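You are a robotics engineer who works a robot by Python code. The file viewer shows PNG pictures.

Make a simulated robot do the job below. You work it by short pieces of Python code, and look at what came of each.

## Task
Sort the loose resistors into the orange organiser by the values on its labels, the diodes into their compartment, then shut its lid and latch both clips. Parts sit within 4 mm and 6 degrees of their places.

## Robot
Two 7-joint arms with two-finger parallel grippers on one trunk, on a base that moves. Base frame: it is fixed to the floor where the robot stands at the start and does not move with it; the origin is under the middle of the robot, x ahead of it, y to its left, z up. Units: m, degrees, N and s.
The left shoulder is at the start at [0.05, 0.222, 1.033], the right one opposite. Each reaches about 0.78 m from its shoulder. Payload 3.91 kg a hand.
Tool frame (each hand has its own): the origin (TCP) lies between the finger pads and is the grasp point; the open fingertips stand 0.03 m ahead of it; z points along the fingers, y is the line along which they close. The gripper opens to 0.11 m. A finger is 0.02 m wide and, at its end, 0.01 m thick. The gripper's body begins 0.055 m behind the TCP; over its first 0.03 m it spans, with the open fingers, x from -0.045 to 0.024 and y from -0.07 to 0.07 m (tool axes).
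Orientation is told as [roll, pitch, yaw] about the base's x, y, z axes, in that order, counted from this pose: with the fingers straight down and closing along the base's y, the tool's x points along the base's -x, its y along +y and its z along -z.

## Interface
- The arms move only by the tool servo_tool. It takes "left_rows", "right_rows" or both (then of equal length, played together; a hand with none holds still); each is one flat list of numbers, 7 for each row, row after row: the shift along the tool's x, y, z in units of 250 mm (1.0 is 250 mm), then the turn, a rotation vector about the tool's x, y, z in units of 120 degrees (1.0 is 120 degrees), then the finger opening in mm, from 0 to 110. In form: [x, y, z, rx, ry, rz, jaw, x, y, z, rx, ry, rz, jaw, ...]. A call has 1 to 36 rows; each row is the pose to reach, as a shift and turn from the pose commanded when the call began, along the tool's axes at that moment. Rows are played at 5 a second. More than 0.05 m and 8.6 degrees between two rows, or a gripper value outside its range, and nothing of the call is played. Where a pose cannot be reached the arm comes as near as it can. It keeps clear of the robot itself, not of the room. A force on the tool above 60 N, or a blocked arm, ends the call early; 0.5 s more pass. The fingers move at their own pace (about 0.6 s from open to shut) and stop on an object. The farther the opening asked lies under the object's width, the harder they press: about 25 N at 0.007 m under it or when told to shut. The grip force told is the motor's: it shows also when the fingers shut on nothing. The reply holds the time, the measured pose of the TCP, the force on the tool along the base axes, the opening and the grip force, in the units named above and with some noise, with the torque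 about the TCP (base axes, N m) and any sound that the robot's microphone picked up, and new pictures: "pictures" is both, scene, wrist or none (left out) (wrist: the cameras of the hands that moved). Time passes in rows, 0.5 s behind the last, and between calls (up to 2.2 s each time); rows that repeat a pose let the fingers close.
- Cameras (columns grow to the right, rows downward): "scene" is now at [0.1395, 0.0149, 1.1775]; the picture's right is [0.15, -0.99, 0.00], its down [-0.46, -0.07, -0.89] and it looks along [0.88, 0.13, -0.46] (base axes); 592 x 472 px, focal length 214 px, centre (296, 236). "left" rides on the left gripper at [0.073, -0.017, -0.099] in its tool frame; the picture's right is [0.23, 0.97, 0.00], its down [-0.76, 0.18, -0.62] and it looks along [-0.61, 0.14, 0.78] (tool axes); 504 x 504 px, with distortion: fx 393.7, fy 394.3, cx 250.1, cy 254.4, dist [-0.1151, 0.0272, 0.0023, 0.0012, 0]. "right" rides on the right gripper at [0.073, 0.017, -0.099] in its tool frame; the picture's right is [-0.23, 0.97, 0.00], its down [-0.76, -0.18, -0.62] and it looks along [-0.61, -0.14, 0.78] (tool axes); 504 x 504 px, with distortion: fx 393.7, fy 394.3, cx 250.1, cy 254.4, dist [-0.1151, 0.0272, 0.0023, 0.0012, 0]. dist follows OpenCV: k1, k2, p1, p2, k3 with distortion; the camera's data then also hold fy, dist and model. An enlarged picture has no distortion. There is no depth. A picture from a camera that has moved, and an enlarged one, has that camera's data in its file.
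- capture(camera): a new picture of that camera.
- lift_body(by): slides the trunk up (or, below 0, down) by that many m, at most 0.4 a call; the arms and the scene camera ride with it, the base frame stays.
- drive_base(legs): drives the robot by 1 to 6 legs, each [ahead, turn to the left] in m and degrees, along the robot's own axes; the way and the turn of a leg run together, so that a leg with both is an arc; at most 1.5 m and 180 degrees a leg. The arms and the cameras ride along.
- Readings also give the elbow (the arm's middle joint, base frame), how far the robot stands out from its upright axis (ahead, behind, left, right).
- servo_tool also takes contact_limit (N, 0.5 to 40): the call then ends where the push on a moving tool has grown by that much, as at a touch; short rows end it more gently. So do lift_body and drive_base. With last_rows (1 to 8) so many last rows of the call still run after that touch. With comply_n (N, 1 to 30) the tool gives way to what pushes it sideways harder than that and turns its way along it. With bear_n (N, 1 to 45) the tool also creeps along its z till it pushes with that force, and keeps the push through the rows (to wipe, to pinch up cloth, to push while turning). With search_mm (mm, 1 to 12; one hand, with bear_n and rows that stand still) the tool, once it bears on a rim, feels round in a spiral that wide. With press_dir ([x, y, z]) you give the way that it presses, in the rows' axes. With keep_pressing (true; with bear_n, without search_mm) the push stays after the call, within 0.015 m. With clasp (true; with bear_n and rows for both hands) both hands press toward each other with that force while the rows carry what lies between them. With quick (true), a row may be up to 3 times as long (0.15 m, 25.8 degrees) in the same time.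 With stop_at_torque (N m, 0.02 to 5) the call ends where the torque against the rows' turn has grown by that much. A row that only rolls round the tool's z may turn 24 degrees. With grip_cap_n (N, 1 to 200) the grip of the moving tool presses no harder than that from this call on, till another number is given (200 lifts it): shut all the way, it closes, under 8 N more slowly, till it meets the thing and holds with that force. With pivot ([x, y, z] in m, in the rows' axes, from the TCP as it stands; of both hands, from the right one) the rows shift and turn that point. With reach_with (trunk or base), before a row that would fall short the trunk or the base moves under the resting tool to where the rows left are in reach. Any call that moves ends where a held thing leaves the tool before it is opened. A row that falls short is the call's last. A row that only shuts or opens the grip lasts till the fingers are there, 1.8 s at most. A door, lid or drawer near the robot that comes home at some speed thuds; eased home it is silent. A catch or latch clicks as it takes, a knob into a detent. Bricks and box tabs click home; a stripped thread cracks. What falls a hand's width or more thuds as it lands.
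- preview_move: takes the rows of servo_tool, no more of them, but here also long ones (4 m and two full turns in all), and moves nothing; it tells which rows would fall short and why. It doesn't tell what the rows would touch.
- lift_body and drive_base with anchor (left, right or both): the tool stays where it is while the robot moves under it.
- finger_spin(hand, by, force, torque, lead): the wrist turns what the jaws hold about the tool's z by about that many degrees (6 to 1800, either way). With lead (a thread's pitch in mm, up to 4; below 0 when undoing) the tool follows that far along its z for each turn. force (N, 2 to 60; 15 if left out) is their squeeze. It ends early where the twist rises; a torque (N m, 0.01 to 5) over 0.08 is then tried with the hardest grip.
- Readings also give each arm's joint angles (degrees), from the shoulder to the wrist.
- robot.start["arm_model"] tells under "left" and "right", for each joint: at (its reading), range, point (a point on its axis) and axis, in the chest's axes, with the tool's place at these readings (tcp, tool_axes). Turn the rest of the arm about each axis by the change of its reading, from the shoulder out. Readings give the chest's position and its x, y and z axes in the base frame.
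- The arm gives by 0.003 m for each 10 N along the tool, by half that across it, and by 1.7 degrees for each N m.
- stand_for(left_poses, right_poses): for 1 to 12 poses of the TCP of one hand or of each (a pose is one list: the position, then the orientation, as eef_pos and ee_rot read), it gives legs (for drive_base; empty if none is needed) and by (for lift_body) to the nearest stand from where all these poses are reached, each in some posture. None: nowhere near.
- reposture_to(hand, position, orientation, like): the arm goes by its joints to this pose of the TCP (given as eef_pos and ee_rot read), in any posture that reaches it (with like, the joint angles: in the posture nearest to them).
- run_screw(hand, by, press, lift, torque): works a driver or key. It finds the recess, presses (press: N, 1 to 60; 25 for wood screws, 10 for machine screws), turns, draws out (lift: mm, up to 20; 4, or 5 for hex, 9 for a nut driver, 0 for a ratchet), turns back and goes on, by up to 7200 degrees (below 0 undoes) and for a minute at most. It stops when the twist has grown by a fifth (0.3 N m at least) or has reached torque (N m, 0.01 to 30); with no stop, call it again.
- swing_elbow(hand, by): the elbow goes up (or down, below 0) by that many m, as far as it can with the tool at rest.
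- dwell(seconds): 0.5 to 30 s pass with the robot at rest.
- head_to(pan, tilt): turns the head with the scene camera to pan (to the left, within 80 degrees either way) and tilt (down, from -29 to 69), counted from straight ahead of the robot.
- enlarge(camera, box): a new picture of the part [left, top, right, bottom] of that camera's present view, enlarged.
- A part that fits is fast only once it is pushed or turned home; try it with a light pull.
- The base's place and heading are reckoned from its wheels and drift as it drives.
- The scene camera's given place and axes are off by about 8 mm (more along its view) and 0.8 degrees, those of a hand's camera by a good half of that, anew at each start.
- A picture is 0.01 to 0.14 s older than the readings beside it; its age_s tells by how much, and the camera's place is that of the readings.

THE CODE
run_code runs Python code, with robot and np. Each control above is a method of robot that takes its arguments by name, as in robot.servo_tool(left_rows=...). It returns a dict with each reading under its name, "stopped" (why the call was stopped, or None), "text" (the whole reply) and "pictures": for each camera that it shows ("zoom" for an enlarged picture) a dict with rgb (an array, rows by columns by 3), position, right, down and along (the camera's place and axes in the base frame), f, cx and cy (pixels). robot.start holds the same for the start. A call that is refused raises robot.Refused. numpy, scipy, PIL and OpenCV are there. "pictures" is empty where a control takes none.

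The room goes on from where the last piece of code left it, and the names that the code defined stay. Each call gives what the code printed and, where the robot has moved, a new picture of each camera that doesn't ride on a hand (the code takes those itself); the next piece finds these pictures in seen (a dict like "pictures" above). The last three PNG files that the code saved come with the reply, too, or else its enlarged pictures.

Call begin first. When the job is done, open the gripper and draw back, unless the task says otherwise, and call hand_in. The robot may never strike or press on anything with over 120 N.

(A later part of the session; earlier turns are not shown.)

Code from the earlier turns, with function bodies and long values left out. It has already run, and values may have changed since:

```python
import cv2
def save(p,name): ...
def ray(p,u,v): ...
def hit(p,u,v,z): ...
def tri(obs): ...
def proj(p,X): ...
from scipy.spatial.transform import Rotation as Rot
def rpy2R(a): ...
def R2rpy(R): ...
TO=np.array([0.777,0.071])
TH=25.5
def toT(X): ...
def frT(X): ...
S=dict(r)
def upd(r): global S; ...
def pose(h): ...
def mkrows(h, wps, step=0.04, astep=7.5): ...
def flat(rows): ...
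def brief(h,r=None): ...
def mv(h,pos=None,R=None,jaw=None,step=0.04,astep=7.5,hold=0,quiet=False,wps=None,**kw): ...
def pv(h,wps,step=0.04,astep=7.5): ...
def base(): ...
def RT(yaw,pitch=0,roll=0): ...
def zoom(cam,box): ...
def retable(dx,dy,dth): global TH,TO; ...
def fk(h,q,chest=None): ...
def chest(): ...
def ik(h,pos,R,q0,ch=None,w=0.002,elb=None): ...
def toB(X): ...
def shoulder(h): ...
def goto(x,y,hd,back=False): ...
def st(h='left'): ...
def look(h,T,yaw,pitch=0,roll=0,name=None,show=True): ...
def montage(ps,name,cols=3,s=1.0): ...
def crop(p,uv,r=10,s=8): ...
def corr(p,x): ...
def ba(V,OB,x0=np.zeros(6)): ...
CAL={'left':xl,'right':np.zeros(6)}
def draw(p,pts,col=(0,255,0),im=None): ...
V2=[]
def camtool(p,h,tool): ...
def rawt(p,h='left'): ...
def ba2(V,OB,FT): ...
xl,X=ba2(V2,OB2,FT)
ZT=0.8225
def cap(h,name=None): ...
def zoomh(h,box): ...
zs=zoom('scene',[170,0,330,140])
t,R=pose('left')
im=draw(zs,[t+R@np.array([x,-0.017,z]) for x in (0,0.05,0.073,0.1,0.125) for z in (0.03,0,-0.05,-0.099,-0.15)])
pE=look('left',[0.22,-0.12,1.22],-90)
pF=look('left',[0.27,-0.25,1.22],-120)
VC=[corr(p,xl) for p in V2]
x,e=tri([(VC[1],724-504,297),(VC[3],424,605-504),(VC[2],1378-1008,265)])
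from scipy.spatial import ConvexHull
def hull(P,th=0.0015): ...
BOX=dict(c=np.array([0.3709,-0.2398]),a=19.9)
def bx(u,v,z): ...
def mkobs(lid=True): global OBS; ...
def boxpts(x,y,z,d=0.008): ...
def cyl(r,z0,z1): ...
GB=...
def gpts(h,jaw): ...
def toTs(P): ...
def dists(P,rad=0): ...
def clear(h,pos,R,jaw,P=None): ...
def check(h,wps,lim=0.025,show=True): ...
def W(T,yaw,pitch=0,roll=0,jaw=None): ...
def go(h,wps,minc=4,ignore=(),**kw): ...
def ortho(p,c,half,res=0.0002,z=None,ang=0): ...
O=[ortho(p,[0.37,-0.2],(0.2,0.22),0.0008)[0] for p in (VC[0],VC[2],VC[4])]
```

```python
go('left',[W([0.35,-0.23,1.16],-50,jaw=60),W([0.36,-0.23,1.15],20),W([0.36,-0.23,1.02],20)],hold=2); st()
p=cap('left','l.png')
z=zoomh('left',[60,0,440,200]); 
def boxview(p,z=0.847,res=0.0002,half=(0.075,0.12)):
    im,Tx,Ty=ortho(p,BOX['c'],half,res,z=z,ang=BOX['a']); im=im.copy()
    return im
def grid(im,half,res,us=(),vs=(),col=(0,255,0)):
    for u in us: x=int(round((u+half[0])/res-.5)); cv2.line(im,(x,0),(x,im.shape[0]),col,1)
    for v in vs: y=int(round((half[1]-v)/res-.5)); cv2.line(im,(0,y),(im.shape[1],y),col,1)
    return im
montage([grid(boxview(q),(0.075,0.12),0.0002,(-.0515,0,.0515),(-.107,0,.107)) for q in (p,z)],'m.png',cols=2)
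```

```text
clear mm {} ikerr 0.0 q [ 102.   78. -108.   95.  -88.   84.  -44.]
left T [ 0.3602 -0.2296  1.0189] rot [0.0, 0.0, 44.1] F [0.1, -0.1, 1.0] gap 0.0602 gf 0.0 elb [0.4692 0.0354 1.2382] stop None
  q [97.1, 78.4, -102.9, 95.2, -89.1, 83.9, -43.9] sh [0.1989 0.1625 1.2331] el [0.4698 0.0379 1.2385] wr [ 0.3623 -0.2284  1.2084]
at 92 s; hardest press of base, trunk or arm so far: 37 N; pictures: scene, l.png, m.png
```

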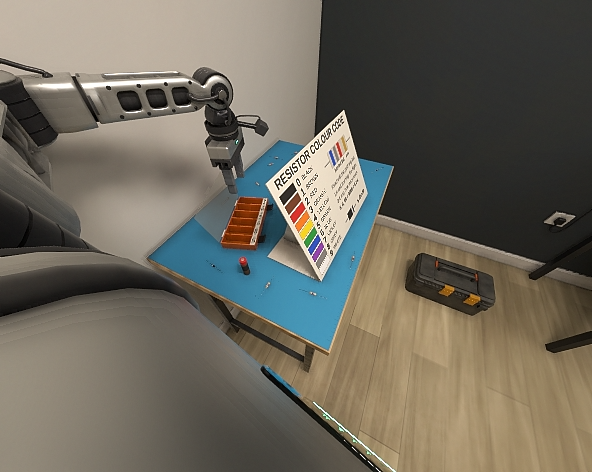

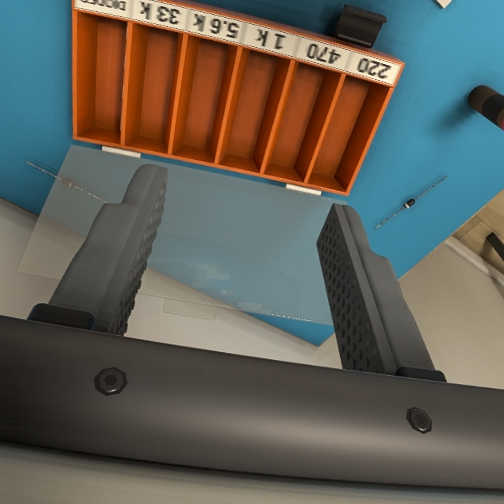

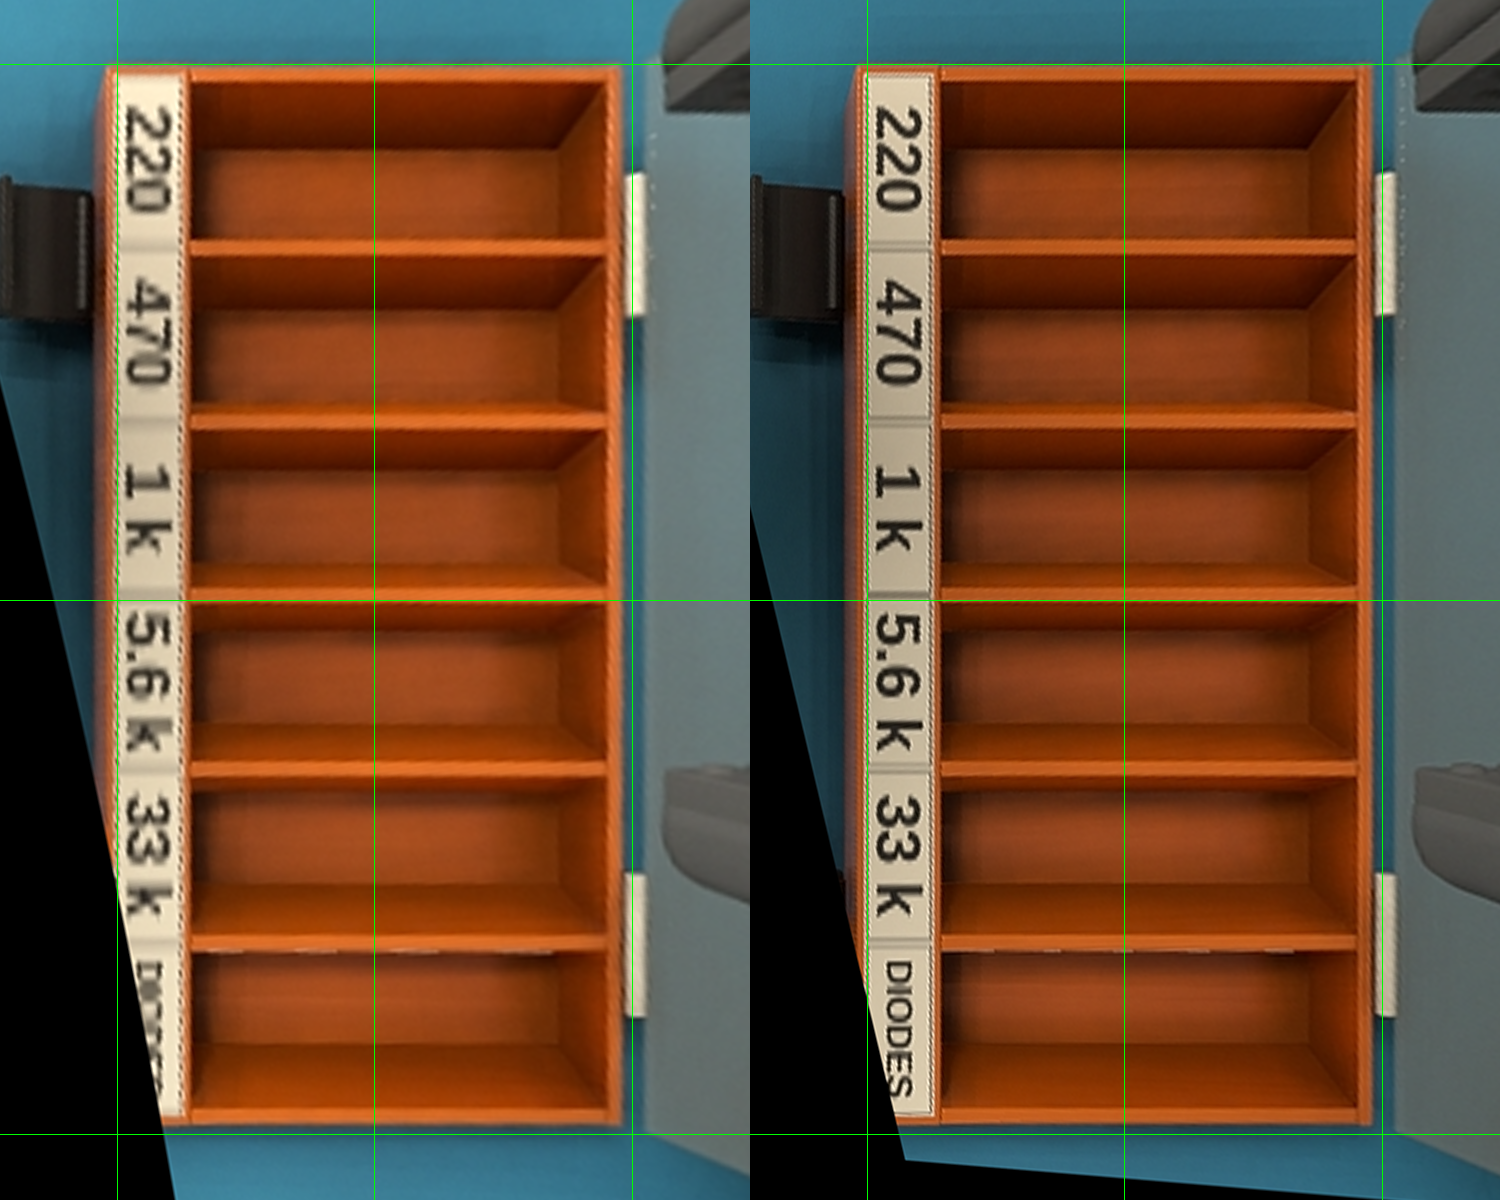

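```python
BOX['c']=bx(-0.002,0.0008,0)[:2]; mkobs()
ZR=0.847
TPL=boxview(z).copy(); save({'rgb':TPL},'tpl.png')
def part(h,guess,zp=None,box=110,name='p.png',p=None):
    zp=ZT+.003 if zp is None else zp
    if p is None:
        p0=cap(h); G=frT([guess[0],guess[1],zp]); u=proj(p0,G); dist=np.linalg.norm(G-p0['position'])
        b=min(250,max(42,0.047/dist*394)); c=np.clip(u,b,504-b)
        p=zoomh(h,[c[0]-b,c[1]-b,c[0]+b,c[1]+b])
    res=0.0002; im,Tx,Ty=ortho(p,guess,0.055,res,z=zp); f=im.astype(float)
    m=((f[...,0]+3)/(f[...,2]+3)>0.68)&(f.sum(2)>0)
    m=m.astype(np.uint8); K=lambda n:cv2.getStructuringElement(cv2.MORPH_ELLIPSE,(n,n))
    m=cv2.morphologyEx(m,cv2.MORPH_CLOSE,K(15)); m=cv2.morphologyEx(m,cv2.MORPH_OPEN,K(13))
    n,lab,stt,cen=cv2.connectedComponentsWithStats(m)
    cand=[(np.hypot(*(cen[i]-275)),i) for i in range(1,n) if 400<stt[i,4]<5000]
    if not cand: save({'rgb':im},name); raise RuntimeError('no part')
    i=min(cand)[1]; ys,xs=np.nonzero(lab==i); c=cen[i]
    w,v=np.linalg.eigh(np.cov(np.c_[xs,ys].T)); a0=np.arctan2(v[1,1],v[0,1])
    from scipy.ndimage import map_coordinates as mc
    g=cv2.GaussianBlur(f[...,0]*0.6+f[...,1]*0.4,(0,0),0.8); s=np.r_[np.arange(-175,-55,2),np.arange(55,175,2)]; best=(-1,)
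    for a in a0+np.radians(np.arange(-25,25,0.4)):
        d=np.array([np.cos(a),np.sin(a)]); nn=np.array([-d[1],d[0]])
        for o in np.arange(-5,6,1.):
            P=c+o*nn+s[:,None]*d; I=[mc(g,(P+k*nn).T[::-1],order=1,mode='nearest') for k in(-5,0,5)]
            sc=np.minimum(np.maximum(np.minimum(I[1]-I[0],I[1]-I[2]),np.minimum(I[0]-I[1],I[2]-I[1])).clip(0),30).mean()
            if sc>best[0]: best=(sc,a,o)
    sc,a,o=best; d=np.array([np.cos(a),np.sin(a)]); nn=np.array([-d[1],d[0]])
    l=(np.c_[xs,ys]-c)@d; wd=(np.c_[xs,ys]-c)@nn; c=c+d*(np.percentile(l,1)+np.percentile(l,99))/2+nn*o
    T=np.array([guess[0]+(c[0]-274.5)*res,guess[1]-(c[1]-274.5)*res]); ang=(-np.degrees(a)+90)%180-90
    out=im.copy()
    for sg in(-1,1):
        for k in (8,-8): cv2.line(out,tuple(np.int32(c+sg*70*d+k*nn)),tuple(np.int32(c+sg*187*d+k*nn)),(0,255,0),1)
    cv2.drawMarker(out,tuple(np.int32(c+25*nn)),(255,0,255),cv2.MARKER_CROSS,6,1);cv2.drawMarker(out,tuple(np.int32(c-25*nn)),(255,0,255),cv2.MARKER_CROSS,6,1)
    big=ortho(p,T,(0.0165,0.0165),0.00006,z=zp,ang=ang)[0]
    montage([out,big],name,cols=2)
    print('part at',T,'ang',round(ang,1),'len',round(np.ptp(l)*.2,1),'wid',round(np.ptp(wd)*.2,1),'score',round(sc,1))
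    return T,ang
go('left',[W([0.36,-0.15,1.02],5,jaw=30),W([0.366,-0.06,1.0],-10.5),W([0.366,-0.06,0.92],-10.5)],hold=2); st()
T,a=part('left',[0.366,-0.0587]); p=cap('left','l.png')
```

```text
clear mm {'upper-wall': 7, 'fore-wall': 15} ikerr 0.0 q [  90.  104. -117.  125. -107.   68.  -67.]
left T [ 0.3669 -0.0596  0.9188] rot [0.3, 0.3, 13.5] F [0.6, 0.7, -0.1] gap 0.0302 gf 0.1 elb [0.496  0.17   1.2279] stop None
  q [85.0, 104.2, -112.9, 125.4, -105.5, 66.9, -67.1] sh [0.1976 0.1624 1.2303] el [0.4958 0.1696 1.2274] wr [ 0.3664 -0.06    1.1095]
part at [ 0.3643 -0.0579] ang -10.9 len 11.0 wid 5.3 score 30.0
at 94 s; hardest press of base, trunk or arm so far: 37 N; pictures: scene, tpl.png, p.png, l.png
```

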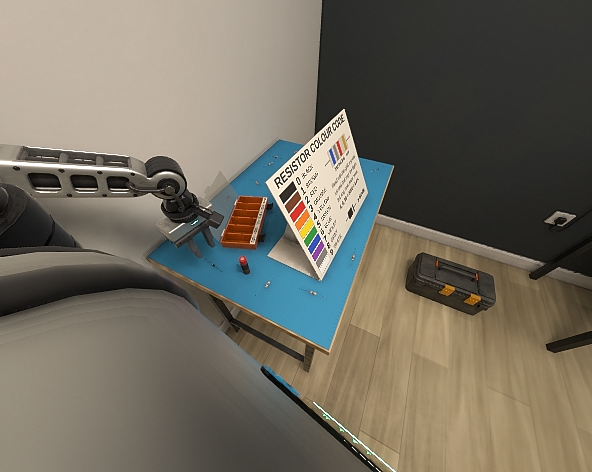

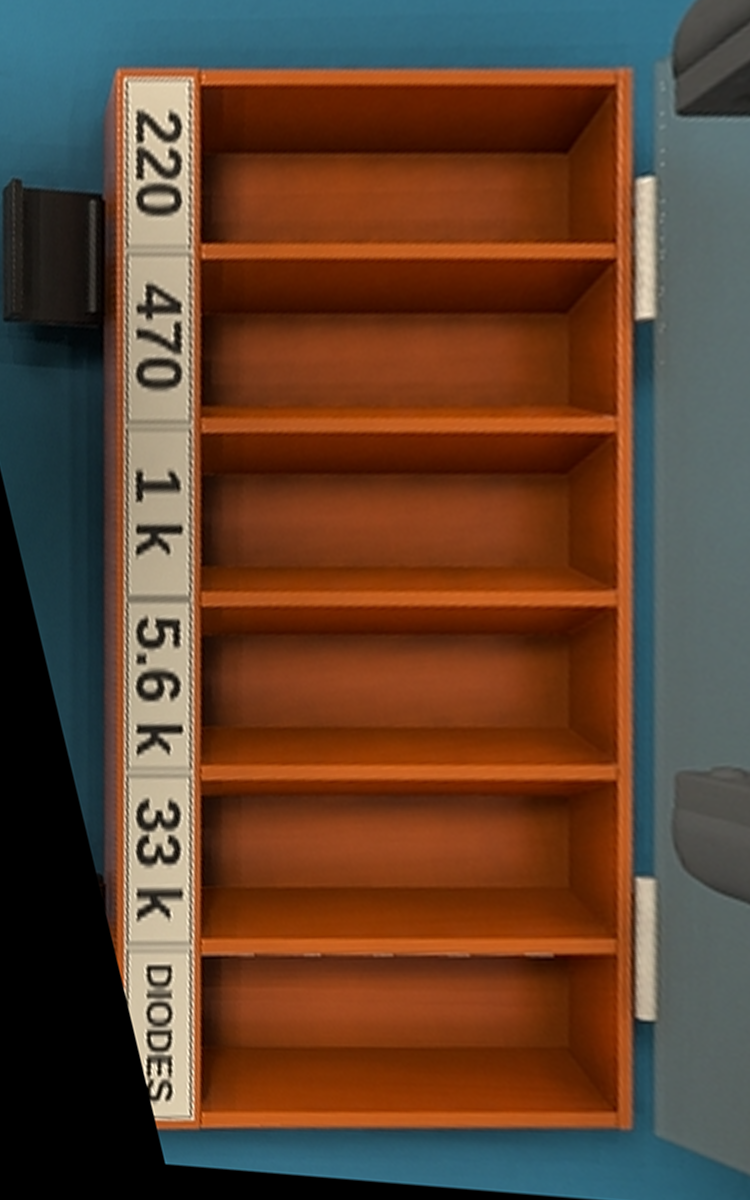

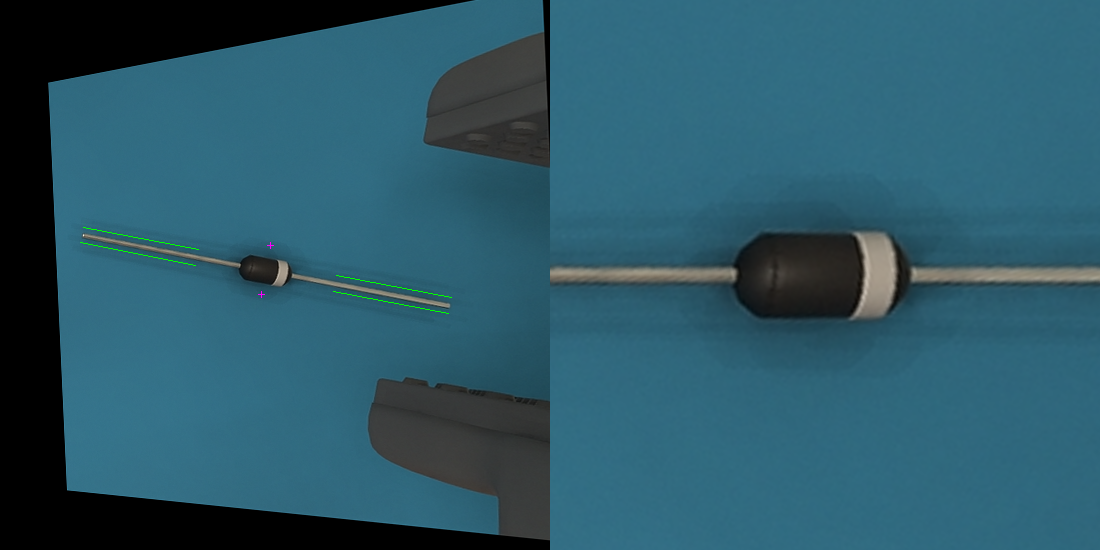

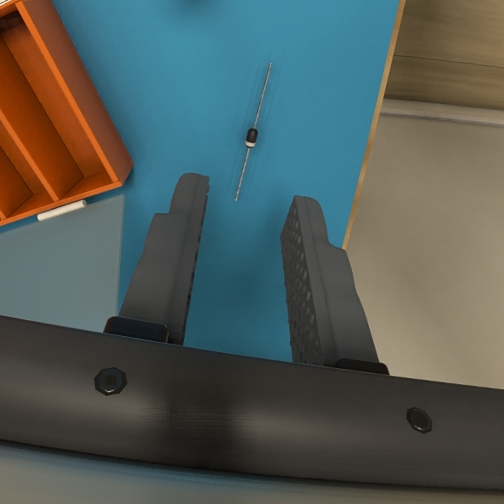

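```python
go('left',[W([*T,ZT+0.03+0.010],a,jaw=20)],step=0.02,hold=1)
p1=cap('left')
r=mv('left',frT([*T,ZT+0.03-0.006]),RT(a),step=0.0015,contact_limit=3)
print(r['text'])
p2=cap('left'); montage([p1,p2],'m.png',cols=2)
```

```text
clear mm {'upper-wall': 8, 'body-lid': 11, 'fore-wall': 16} ikerr 0.0 q [  81.   97. -121.  120. -112.   55.  -62.]
left T [ 0.3638 -0.0583  0.8656] rot [-0.2, 0.1, 13.7] F [-0.6, 0.1, -0.1] gap 0.0202 gf 0.0 elb [0.4964 0.1358 1.2257] stop None
left T [ 0.3629 -0.059   0.85  ] rot [0.0, -0.2, 13.0] F [-0.9, 0.1, 0.2] gap 0.0202 gf 0.1 elb [0.4949 0.1211 1.2271] stop stopped in row 13 (left hand): the force on the tool changed by as much as was asked; the commanded pose now lies on the row's line, as far along as the tool got
time: 98.0
left_eef_pos: [1.1037, 0.1649, 0.85]
left_ee_rot: [0.0, -0.2, 13.0]
left_force: [-0.9, 0.1, 0.2]
left_torque: [0.0, 0.01, -0.01]
left_finger_gap: 0.0202
left_gripper_force: 0.1
left_joint angles: [77.8, 94.2, -121.7, 117.9, -113.6, 51.9, -59.7]
left_elbow: [1.1507, 0.3833, 1.2271]
right_eef_pos: [0.4615, -0.0892, 1.1995]
right_ee_rot: [0.0, -0.2, 70.1]
right_force: [-1.4, 0.3, 0.1]
right_torque: [-0.01, -0.03, 0.02]
right_finger_gap: 0.11
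right_gripper_force: 0.1
right_joint angles: [146.8, 64.3, -121.8, 122.2, -59.9, 96.0, 87.5]
right_elbow: [0.2038, 0.0366, 1.348]
left joints allow a turn about the tool's z of: [110.0, -230.0]
trunk travel left (down, up): [-0.472, 0.01]
robot x, y, heading: [0.632, 0.2908, -75.6]
stands out: [0.399, 0.293, 0.58, 0.552]
chest position: [0.6364, 0.2909, 1.2344]
chest axes: [[0.2541, -0.9672, 0.0001], [0.9672, 0.2541, 0.0], [0.0, 0.0, 1.0]]
head pan, tilt: [35.0, 50.0]
hardest press of base, trunk or arm so far: 37 N
stops so far: 2
stopped in row 13 (left hand): the force on the tool changed by as much as was asked; the commanded pose now lies on the row's line, as far along as the tool got
at 98 s; hardest press of base, trunk or arm so far: 37 N; pictures: scene, m.png
```

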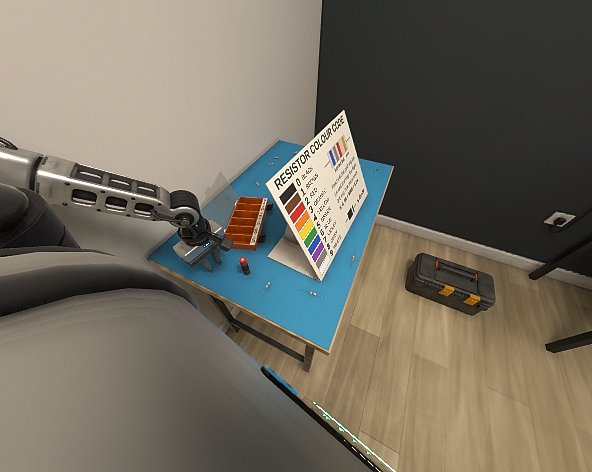

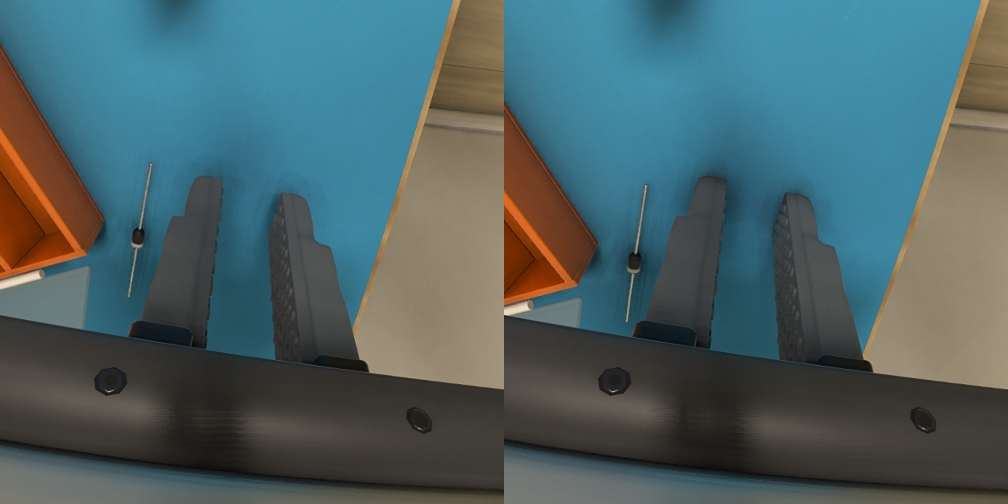

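```python
print('diode',toT(hit(p1,137,238,ZT)),toT(hit(p2,634-504,263,ZT)),'box th',toT(hit(p1,82,255,ZR)),toT(hit(p2,573-504,291,ZR)),bx(.0514,.1058,ZR))
print('edge',toT(hit(p1,458,0,.82)),toT(hit(p1,355,330,.82)),'before',toT(hit(p,404,0,.82)),toT(hit(p,347,245,.82)),'box',toT(hit(p,123,185,ZR)))
print([q['raw']['age_s'] for q in (p,p1,p2)])
ZT=0.820
mv('left',frT([0.364,-0.058,0.92]),RT(a),step=0.015,hold=2)
p3=cap('left','l.png')
```

```text
diode [ 0.39   -0.1068  0.8225] [ 0.3901 -0.1071  0.8225] box th [ 0.3809 -0.1215  0.847 ] [ 0.3833 -0.1227  0.847 ] [ 0.3811 -0.1228  0.847 ]
edge [0.2909 0.0059 0.82  ] [0.4491 0.0044 0.82  ] before [0.2977 0.0061 0.82  ] [0.4329 0.0056 0.82  ] box [ 0.3815 -0.1197  0.847 ]
[0.041, 0.028, 0.044]
left T [ 0.3647 -0.0579  0.9204] rot [0.0, -0.2, 13.1] F [-0.6, 0.6, 1.0] gap 0.0202 gf 0.1 elb [0.4972 0.1686 1.2298] stop None
at 99 s; hardest press of base, trunk or arm so far: 37 N; pictures: scene, l.png
```

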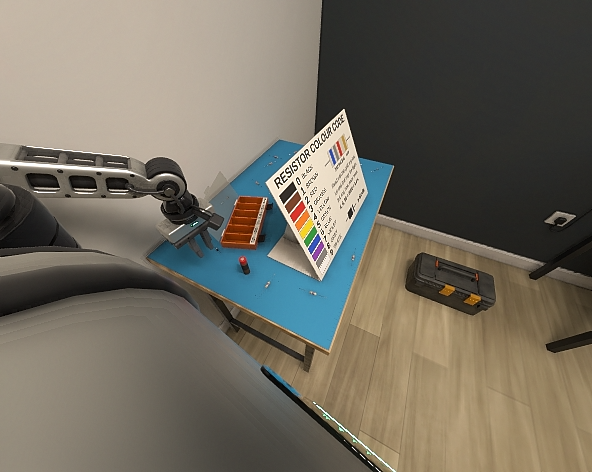

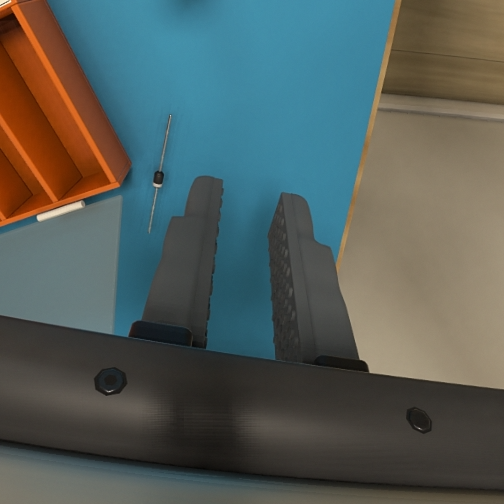

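```python
mkobs()
T,a=part('left',[0.390,-0.107],zp=ZT+.0026)
ax=np.array([np.cos(np.radians(a)),np.sin(np.radians(a))])
for off in (0,0.006,0.016,0.022,0.028):
  for yaw in (a,a+180):
    for pitch in (0,-10):
        c=clear('left',frT([*(T-off*ax),ZT+0.0305]),Rot.from_euler('z',a+TH,degrees=True).as_matrix()@Rot.from_euler('y',pitch,degrees=True).as_matrix()@rpy2R([0,0,yaw-a]),10)
        print(off,round(yaw),pitch,{k:round(v*1000) for k,v in c.items() if v<0.02})
```

```text
part at [ 0.391  -0.1071] ang -14.4 len 11.8 wid 5.5 score 30.0
0 -14 0 {'body-lid': -1, 'wrist-lid': 20, 'fing-box': -4, 'fing-lid': -1}
0 -14 -10 {'body-lid': 0, 'fing-box': -5, 'fing-lid': -1}
0 166 0 {'body-lid': 0, 'wrist-lid': 20, 'cam-lid': 2, 'fing-box': -4, 'fing-lid': -1}
0 166 -10 {'body-lid': 4, 'cam-lid': 8, 'fing-box': -5, 'fing-lid': -1}
0.006 -14 0 {'body-lid': -1, 'wrist-lid': 18, 'fing-box': -4, 'fing-lid': -1}
0.006 -14 -10 {'body-lid': 0, 'fing-box': -4, 'fing-lid': -1}
0.006 166 0 {'body-lid': 1, 'wrist-lid': 18, 'cam-lid': 2, 'fing-box': -4, 'fing-lid': -1}
0.006 166 -10 {'body-lid': 9, 'cam-lid': 8, 'fing-box': -4, 'fing-lid': -1}
0.016 -14 0 {'body-lid': 0, 'fing-box': -4, 'fing-lid': 2}
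0.016 -14 -10 {'body-lid': 1, 'fing-box': -3, 'fing-lid': 1}
0.016 166 0 {'body-lid': 9, 'cam-lid': 2, 'fing-box': -4, 'fing-lid': 2}
0.016 166 -10 {'body-lid': 18, 'cam-lid': 10, 'fing-box': -3, 'fing-lid': 1}
0.022 -14 0 {'body-lid': 0, 'fing-box': -3, 'fing-lid': 6}
0.022 -14 -10 {'body-lid': 6, 'fing-box': -2, 'fing-lid': 5}
0.022 166 0 {'body-lid': 13, 'cam-lid': 2, 'fing-box': -3, 'fing-lid': 6}
0.022 166 -10 {'cam-lid': 10, 'fing-box': -2, 'fing-lid': 5}
0.028 -14 0 {'body-lid': 1, 'fing-box': 1, 'fing-lid': 11}
0.028 -14 -10 {'body-lid': 11, 'fing-box': 0, 'fing-lid': 9}
0.028 166 0 {'body-lid': 18, 'cam-lid': 2, 'fing-box': 1, 'fing-lid': 11}
0.028 166 -10 {'cam-lid': 10, 'fing-box': 0, 'fing-lid': 9}
at 99 s; hardest press of base, trunk or arm so far: 37 N; pictures: p.png
```

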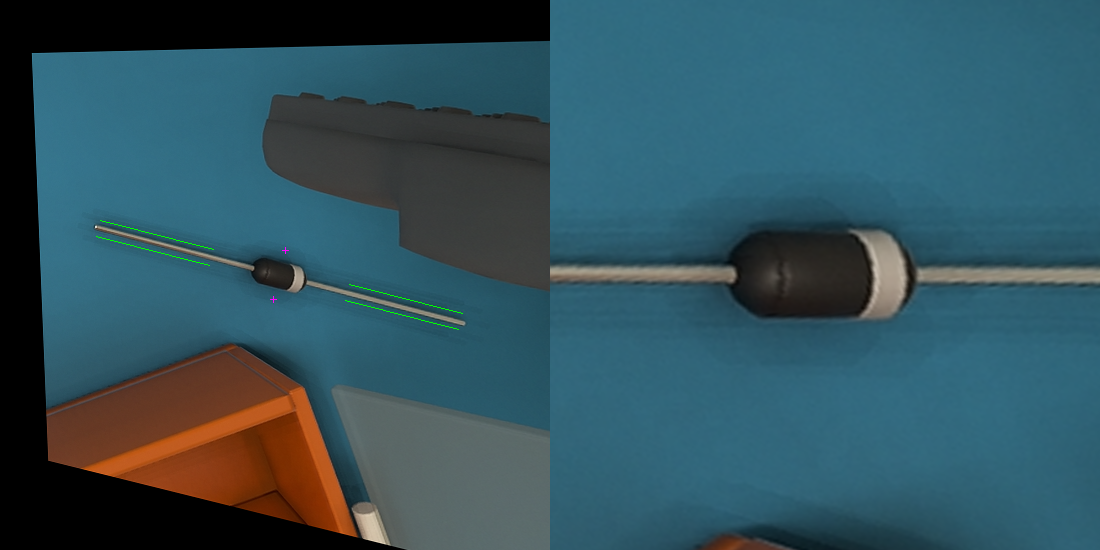

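```python
for off in (0.030,0.034,0.038):
  for yaw in (a,a+8,a+16):
        c=clear('left',frT([*(T-off*ax),ZT+0.0305]),RT(yaw),10)
        print(off,round(yaw),{k:round(v*1000) for k,v in c.items() if v<0.02})
```

```text
0.03 -14 {'body-lid': 3, 'fing-box': 2, 'fing-lid': 12}
0.03 -6 {'body-lid': 2, 'fing-box': 1, 'fing-lid': 10}
0.03 2 {'body-lid': 0, 'fing-box': 2, 'fing-lid': 9}
0.034 -14 {'body-lid': 6, 'fing-box': 4, 'fing-lid': 14}
0.034 -6 {'body-lid': 5, 'fing-box': 4, 'fing-lid': 12}
0.034 2 {'body-lid': 3, 'fing-box': 4, 'fing-lid': 11}
0.038 -14 {'body-lid': 10, 'fing-box': 6, 'fing-lid': 17}
0.038 -6 {'body-lid': 9, 'fing-box': 6, 'fing-lid': 15}
0.038 2 {'body-lid': 6, 'fing-box': 6, 'fing-lid': 14}
at 99 s; hardest press of base, trunk or arm so far: 37 N; pictures: none, as the robot has not moved
```

```python
G=T-0.036*ax
go('left',[W([*G,0.915],a,jaw=10)],step=0.015,hold=2,quiet=True)
T2,a2=part('left',T,zp=ZT+.0026) if False else (T,a)
go('left',[W([*G,ZT+0.03+0.012],a)],step=0.008,hold=1,contact_limit=3)
p1=cap('left')
t,R=p1['tool']; print('lead tip in pic',proj(p1,frT([*(T-0.0375*ax),ZT+.0026])))
montage([p1,zoomh('left',[170,120,330,280])],'m.png',cols=2)
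```

```text
clear mm {'upper-wall': 7, 'fore-wall': 15} ikerr 0.0 q [  83.   96. -111.  120. -104.   66.  -68.]
clear mm {'fing-box': 9, 'body-lid': 10, 'upper-wall': 11, 'fing-lid': 16, 'fore-wall': 19} ikerr 0.0 q [  77.   90. -116.  114. -108.   56.  -65.]
left T [ 0.3561 -0.097   0.863 ] rot [0.0, 0.0, 9.6] F [-0.3, -0.6, 0.1] gap 0.0101 gf 0.2 elb [0.4908 0.1006 1.2199] stop None
lead tip in pic [245.8957 191.1562]
at 103 s; hardest press of base, trunk or arm so far: 37 N; pictures: scene, m.png
```

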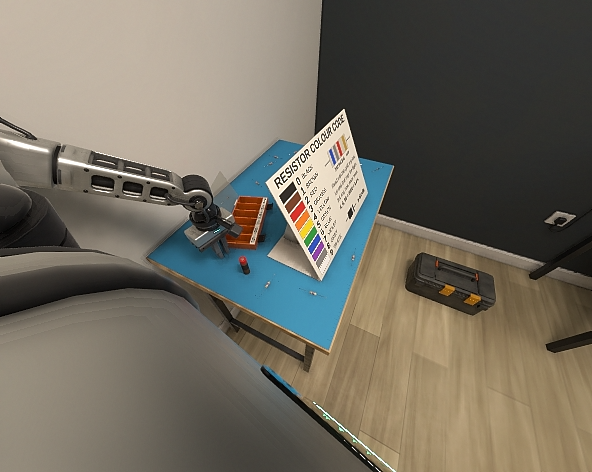

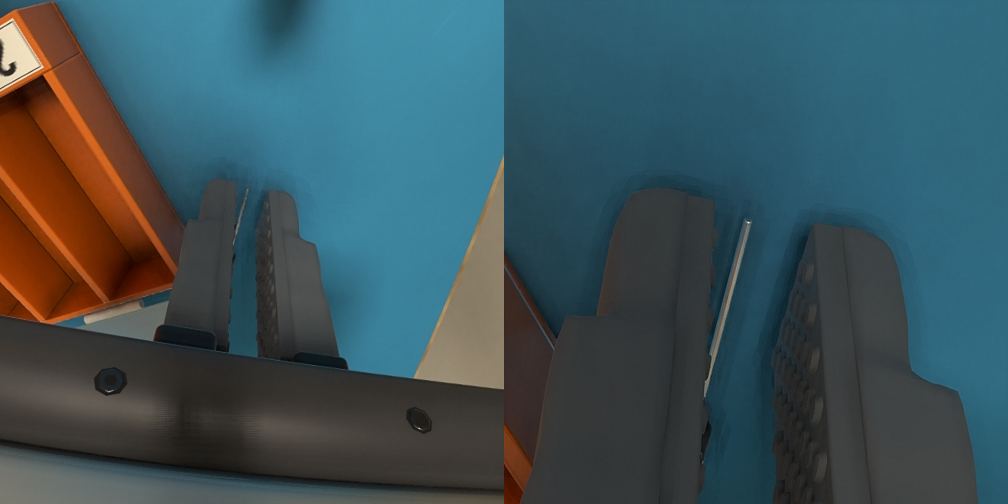

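```python
def rel(h,dT,jaw=None,**kw):
    t,R=pose(h); d=frT(dT)-frT([0,0,0]); return mv(h,t+d,R,jaw=jaw,**kw)
def touch(h,dz=0.02,lim=2.5,step=0.0015):
    r=rel(h,[0,0,-dz],step=step,contact_limit=lim); return r
r=touch('left',0.018)
rel('left',[0,0,0.0004],jaw=0,hold=4,grip_cap_n=10)
p1=zoomh('left',[170,120,330,280])
rel('left',[-0.012,0.012,0.001],step=0.005,hold=1)
p2=cap('left'); montage([p1,p2],'m.png',cols=2)
```

```text
left T [ 0.3565 -0.0976  0.8501] rot [0.0, 0.0, 9.6] F [0.0, -0.4, 0.2] gap 0.0101 gf 0.7 elb [0.487  0.0896 1.2148] stop stopped in row 11 (left hand): the force on the tool changed by as much as was asked; the commanded pose now lies on the row's line, as far along as the tool got
left T [ 0.3573 -0.0976  0.8506] rot [0.0, 0.0, 9.6] F [-0.1, 0.3, -0.8] gap 0.0003 gf 8.6 elb [0.4863 0.0945 1.214 ] stop None
left T [ 0.345  -0.0861  0.8506] rot [0.0, 0.0, 9.6] F [-0.4, 0.6, 0.9] gap 0.0003 gf 8.9 elb [0.489  0.0937 1.2183] stop None
at 108 s; hardest press of base, trunk or arm so far: 37 N; pictures: scene, m.png
```

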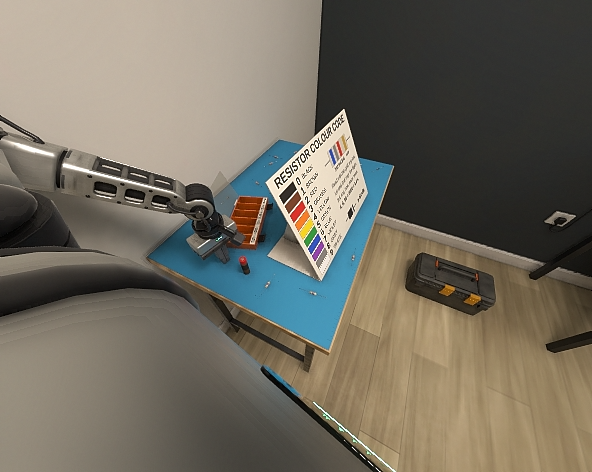

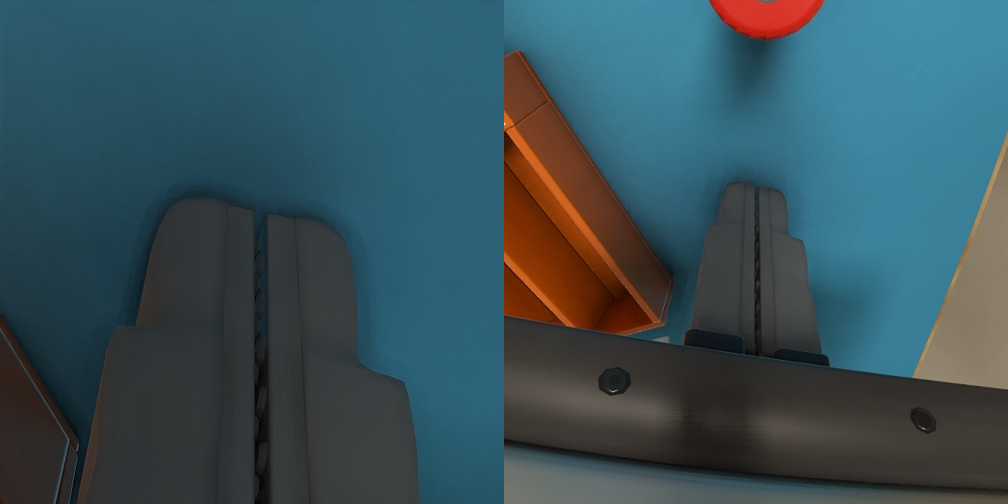

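```python
rel('left',[-0.006,0.032,0.0005],step=0.006,hold=1)
mv('left',jaw=12,hold=2)
rel('left',[0,0,0.02],step=0.007)
go('left',[W([0.372,-0.063,0.915],a,jaw=24)],step=0.015,hold=2)
cap('left','l.png')
T,a=part('left',[0.373,-0.063],zp=ZT+.0026)
```

```text
left T [ 0.3376 -0.0535  0.8524] rot [0.0, 0.0, 9.6] F [-0.3, 0.2, 0.3] gap 0.0003 gf 8.8 elb [0.4931 0.1134 1.2206] stop None
left T [ 0.3378 -0.0534  0.8524] rot [0.0, 0.0, 9.6] F [0.4, 0.5, 0.2] gap 0.0119 gf 0.0 elb [0.4931 0.1134 1.2206] stop None
left T [ 0.3387 -0.0533  0.8715] rot [0.0, 0.0, 9.6] F [-0.3, 0.6, 0.1] gap 0.0119 gf 0.1 elb [0.493  0.1258 1.2266] stop None
clear mm {'upper-wall': 7, 'fore-wall': 15} ikerr 0.0 q [  77.  103. -107.  124. -105.   64.  -71.]
left T [ 0.3728 -0.0634  0.9169] rot [0.0, 0.0, 9.6] F [0.2, -0.2, 0.3] gap 0.0243 gf 0.0 elb [0.4945 0.1614 1.236 ] stop None
part at [ 0.3742 -0.0619] ang -15.1 len 11.5 wid 5.5 score 30.0
at 113 s; hardest press of base, trunk or arm so far: 37 N; pictures: scene, l.png, p.png
```

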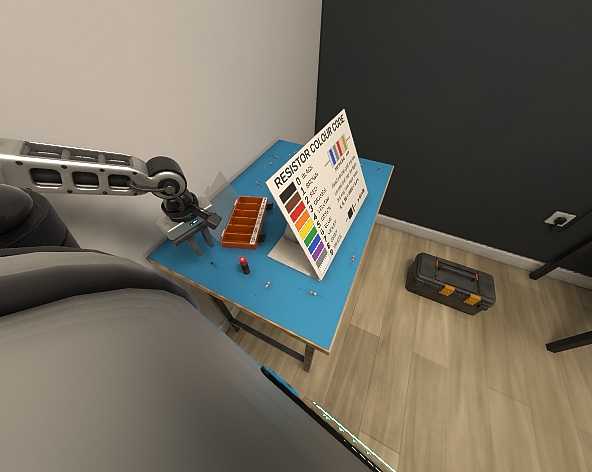

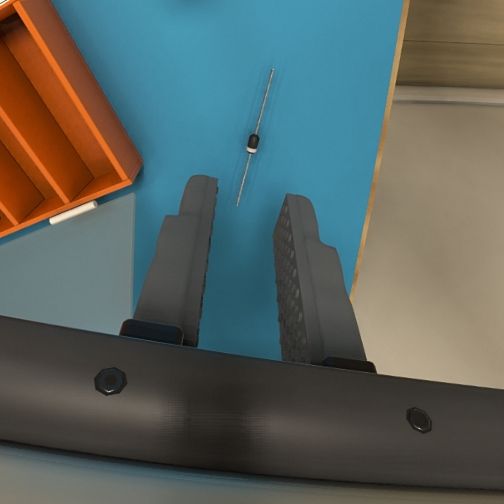

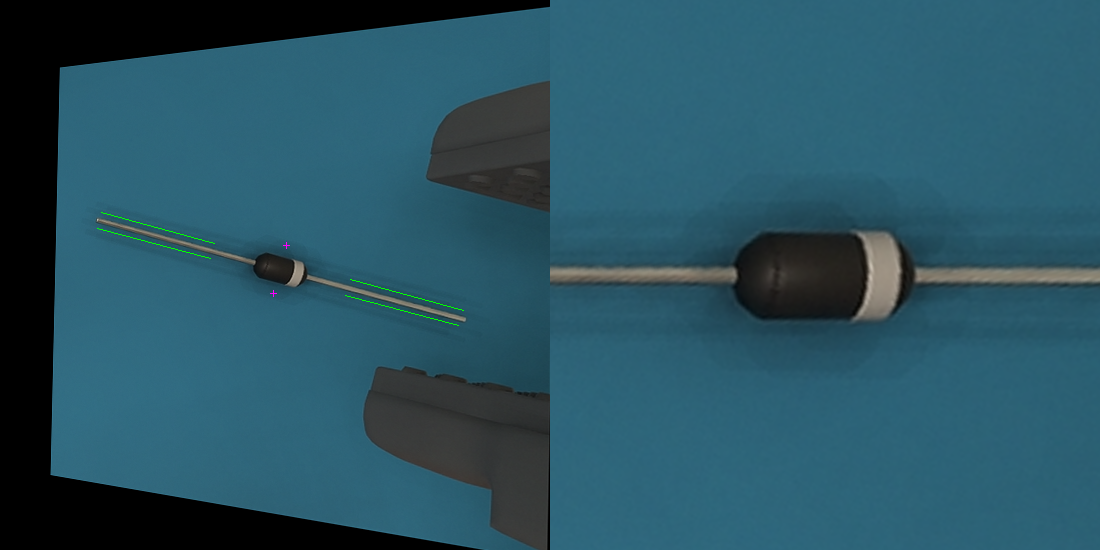

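```python
go('left',[W([*T,ZT+0.03+0.010],a,jaw=18)],step=0.012,hold=1,quiet=True)
p1=zoomh('left',[170,60,330,280]); im=draw(p1,[frT([*(T+s*np.array([np.cos(np.radians(a)),np.sin(np.radians(a))])),ZT+.0026]) for s in(-.038,0)])
save({'rgb':im},'m.png')
```

```text
clear mm {'body-lid': 3, 'upper-wall': 7, 'fore-wall': 15, 'fing-lid': 24} ikerr 0.0 q [  72.   96. -113.  118. -110.   53.  -68.]
Traceback (most recent call last):
  File "code40", line 1, in <module>
    go('left',[W([*T,ZT+0.03+0.010],a,jaw=18)],step=0.012,hold=1,quiet=True)
    ~~^^^^^^^^^^^^^^^^^^^^^^^^^^^^^^^^^^^^^^^^^^^^^^^^^^^^^^^^^^^^^^^^^^^^^^
  File "code30", line 63, in go
    assert not bad,bad
           ^^^^^^^
AssertionError: {'body-lid': 3}
at 113 s; hardest press of base, trunk or arm so far: 37 N; pictures: none, as the robot has not moved
```

```python
def WT(T,yaw,pitch=0,roll=0,jaw=None,x=0.0):
    R=RT(yaw,pitch,roll); return (frT(T)-R@np.array([x,0,0.03]),R,jaw)
def tip(h):
    t,R=pose(h); return toT(t+R[:,2]*0.03)
check('left',[WT([*T,ZT+0.001],a,-6,jaw=18)])
go('left',[WT([*T,ZT+0.011],a,-6,jaw=18)],step=0.012,hold=1,quiet=True)
p1=zoomh('left',[170,60,330,280]); im=draw(p1,[frT([*(T+s*np.array([np.cos(np.radians(a)),np.sin(np.radians(a))])),ZT+.0026]) for s in(-.038,0)])
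save({'rgb':im},'m.png')
```

```text
clear mm {'upper-wall': 7, 'body-lid': 9, 'fore-wall': 15, 'fing-lid': 25} ikerr 0.0 q [  70.   93. -115.  120. -121.   55.  -57.]
clear mm {'upper-wall': 7, 'body-lid': 12, 'fore-wall': 15} ikerr 0.0 q [  71.   95. -113.  121. -120.   57.  -58.]
at 115 s; hardest press of base, trunk or arm so far: 37 N; pictures: scene, m.png
```

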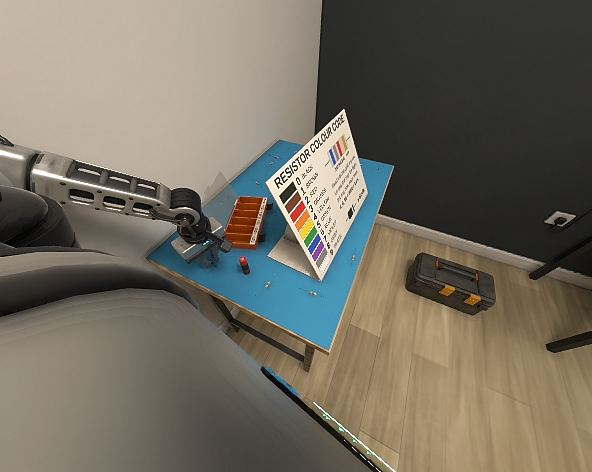

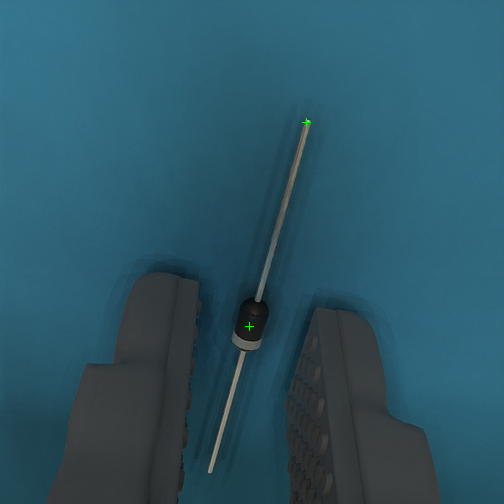

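```python
r=touch('left',0.016); print(tip('left'))
rel('left',[0,0,0.0003],jaw=0,hold=4,grip_cap_n=10)
p1=zoomh('left',[170,60,330,280])
rel('left',[0,0,0.03],step=0.008,hold=1)
p2=zoomh('left',[170,60,330,280]); montage([p1,p2],'m.png',cols=2)
```

```text
left T [ 0.3708 -0.0622  0.8503] rot [-0.2, -5.9, 8.8] F [-0.5, 0.5, 0.6] gap 0.0181 gf 0.1 elb [0.4928 0.1187 1.2259] stop stopped in row 9 (left hand): the force on the tool changed by as much as was asked; the commanded pose now lies on the row's line, as far along as the tool got
[ 0.3737 -0.0631  0.8205]
left T [ 0.3689 -0.0605  0.8501] rot [-0.1, -5.8, 8.8] F [-0.5, -0.9, -0.3] gap 0.0045 gf 11.1 elb [0.4936 0.1148 1.224 ] stop None
left T [ 0.3691 -0.0619  0.8808] rot [-0.1, -5.8, 8.8] F [-1.3, 0.2, -0.3] gap 0.0045 gf 10.6 elb [0.4922 0.1347 1.2337] stop None
at 120 s; hardest press of base, trunk or arm so far: 37 N; pictures: scene, m.png
```

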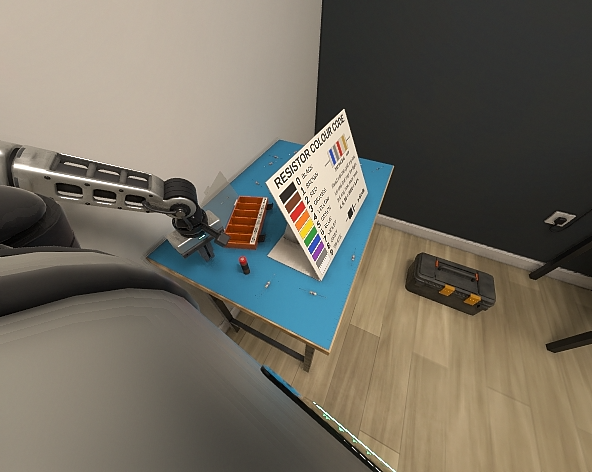

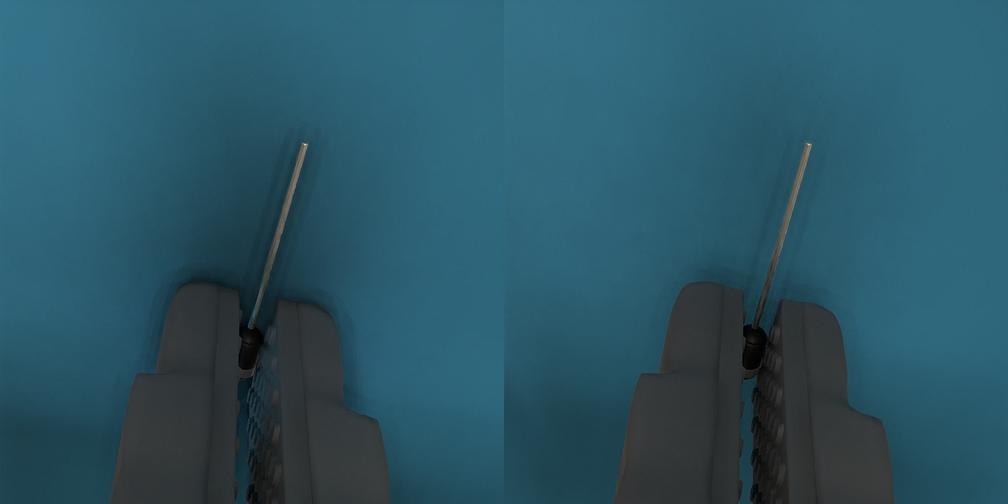

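```python
from scipy.ndimage import map_coordinates as mc
from scipy.optimize import minimize
HB=(0.075,0.12); RES=0.0002
def hp(im):
    f=im.astype(np.float32); g=np.log(f[...,0]*.4+f[...,1]*.6+20)
    return cv2.GaussianBlur(g,(0,0),2)-cv2.GaussianBlur(g,(0,0),9)
TH_P=hp(TPL)
mk=np.zeros(TPL.shape[:2],bool)
mk[66:880,122:210]=True; mk[880:1130,168:210]=True; mk[64:1132,610:637]=True
for y in (77,251,425,599,773,947,1121): mk[y-13:y+13,200:630]=True
ys,xs=np.nonzero(mk[::3,::3]); ys*=3; xs*=3
TU=(xs+.5)*RES-HB[0]; TV=HB[1]-(ys+.5)*RES; TI=TH_P[ys,xs]
def selfmask(p,h):
    t,R=p['tool']; m=np.zeros(np.asarray(p['rgb']).shape[:2],np.uint8); g=S[h+'_finger_gap']/2
    for s in(1,-1):
        for (y1,z0,z1) in((.013,.0,.032),(.02,-.055,.009)):
            P=[proj(p,t+R@np.array([x,s*y,z])) for x in(-.012,.012) for y in(g-.002,g+y1) for z in(z0,z1)]
            cv2.fillConvexPoly(m,cv2.convexHull(np.int32(P)),1)
    if p.get('dist') is not None: cv2.fillConvexPoly(m,np.int32([[0,308],[504,378],[504,504],[0,504]]) if h=='left' else np.int32([[0,385],[504,315],[504,504],[0,504]]),1)
    return m
def regbox(h,p=None,rng=0.012,arng=3,update=True,name=None):
    p=p or cap(h); half=(0.075+rng,0.12+rng)
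    im=ortho(p,BOX['c'],half,RES,z=ZR,ang=BOX['a'])[0]
    q=dict(p); q['rgb']=np.repeat((255*(1-selfmask(p,h)))[...,None],3,2).astype(np.uint8)
    ok=cv2.erode((ortho(q,BOX['c'],half,RES,z=ZR,ang=BOX['a'])[0][...,0]>250).astype(np.uint8),np.ones((21,21)))
    H=hp(im)
    def ncc(x,sub=1):
        a=np.radians(x[2]); u=x[0]/1e3+TU[::sub]*np.cos(a)-TV[::sub]*np.sin(a); v=x[1]/1e3+TU[::sub]*np.sin(a)+TV[::sub]*np.cos(a)
        P=[(half[1]-v)/RES-.5,(u+half[0])/RES-.5]; w=mc(ok,P,order=0)>0
        if w.sum()<200/sub: return 0
        A=mc(H,P,order=1)[w]; B=TI[::sub][w]; A=A-A.mean();B=B-B.mean()
        return float(A@B/np.sqrt((A@A)*(B@B)+1e-12))
    g=np.arange(-rng*1e3,rng*1e3+.1,1.5)
    c=sorted([(-ncc((a,b,t),7),a,b,t) for a in g for b in g for t in np.arange(-arng,arng+.1,1.0)])[:4]
    s=min([minimize(lambda x:-ncc(x),k[1:],method='Nelder-Mead',options=dict(xatol=.02,fatol=1e-4,initial_simplex=np.array(k[1:])+np.vstack([np.zeros(3),np.diag([.7,.7,.4])]))) for k in c],key=lambda s:s.fun)
    print('box shift du,dv,da',np.round(s.x,2),'ncc',round(-s.fun,2))
    if update:
        assert -s.fun>0.55,'bad box match'
        BOX['c']=bx(s.x[0]/1e3,s.x[1]/1e3,0)[:2]; BOX['a']+=s.x[2]; mkobs()
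    return p,s.x
UC=0.0068; VK={k:0.0002+(2.5-i)*0.0348 for i,k in enumerate(['220','470','1k','5.6k','33k','D'])}
def showcomp(p,k,extra=()):
    im=np.asarray(p['rgb']).copy()
    P=np.int32([proj(p,frT(bx(UC+u,VK[k]+v,ZR)))*16 for u,v in((-.0416,-.016),(.0416,-.016),(.0416,.016),(-.0416,.016))])
    cv2.polylines(im,[P],True,(0,255,0),1,cv2.LINE_AA,4)
    return draw(p,extra,(0,255,255),im)
k='D'
go('left',[WT([0.36,-0.07,0.93],a,-6),WT([0.35,-0.17,0.93],BOX['a'],-6),WT(bx(UC,VK[k],0.90),BOX['a'],-6)],step=0.025,hold=1)
go('left',[WT(bx(UC,VK[k],ZR+0.025),BOX['a'],-6)],step=0.015,hold=2); st()
p,x=regbox('left'); save({'rgb':showcomp(p,k)},'m.png')
```

```text
clear mm {'upper-wall': 7, 'fore-wall': 15, 'cam-card': 23} ikerr 0.0 q [ 78.  57. -94.  57. -93.  78. -60.]
left T [ 0.402  -0.3196  0.9304] rot [0.1, -6.1, 44.2] F [-0.2, 0.7, 0.4] gap 0.0045 gf 11.2 elb [ 0.4084 -0.0468  1.1911] stop None
clear mm {'fing-box': 24} ikerr 0.0 q [ 74.  55. -93.  53. -93.  75. -61.]
left T [ 0.4024 -0.3203  0.9001] rot [0.1, -6.1, 44.2] F [0.6, 0.5, 0.3] gap 0.0045 gf 11.0 elb [ 0.3976 -0.0499  1.1804] stop None
  q [74.1, 54.9, -92.8, 52.7, -93.2, 74.8, -61.4] sh [0.199  0.1624 1.2311] el [ 0.3986 -0.053   1.1789] wr [ 0.3849 -0.3274  1.09  ]
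box shift du,dv,da [ 0.4  -1.88  0.04] ncc 0.75
at 124 s; hardest press of base, trunk or arm so far: 37 N; pictures: scene, m.png
```

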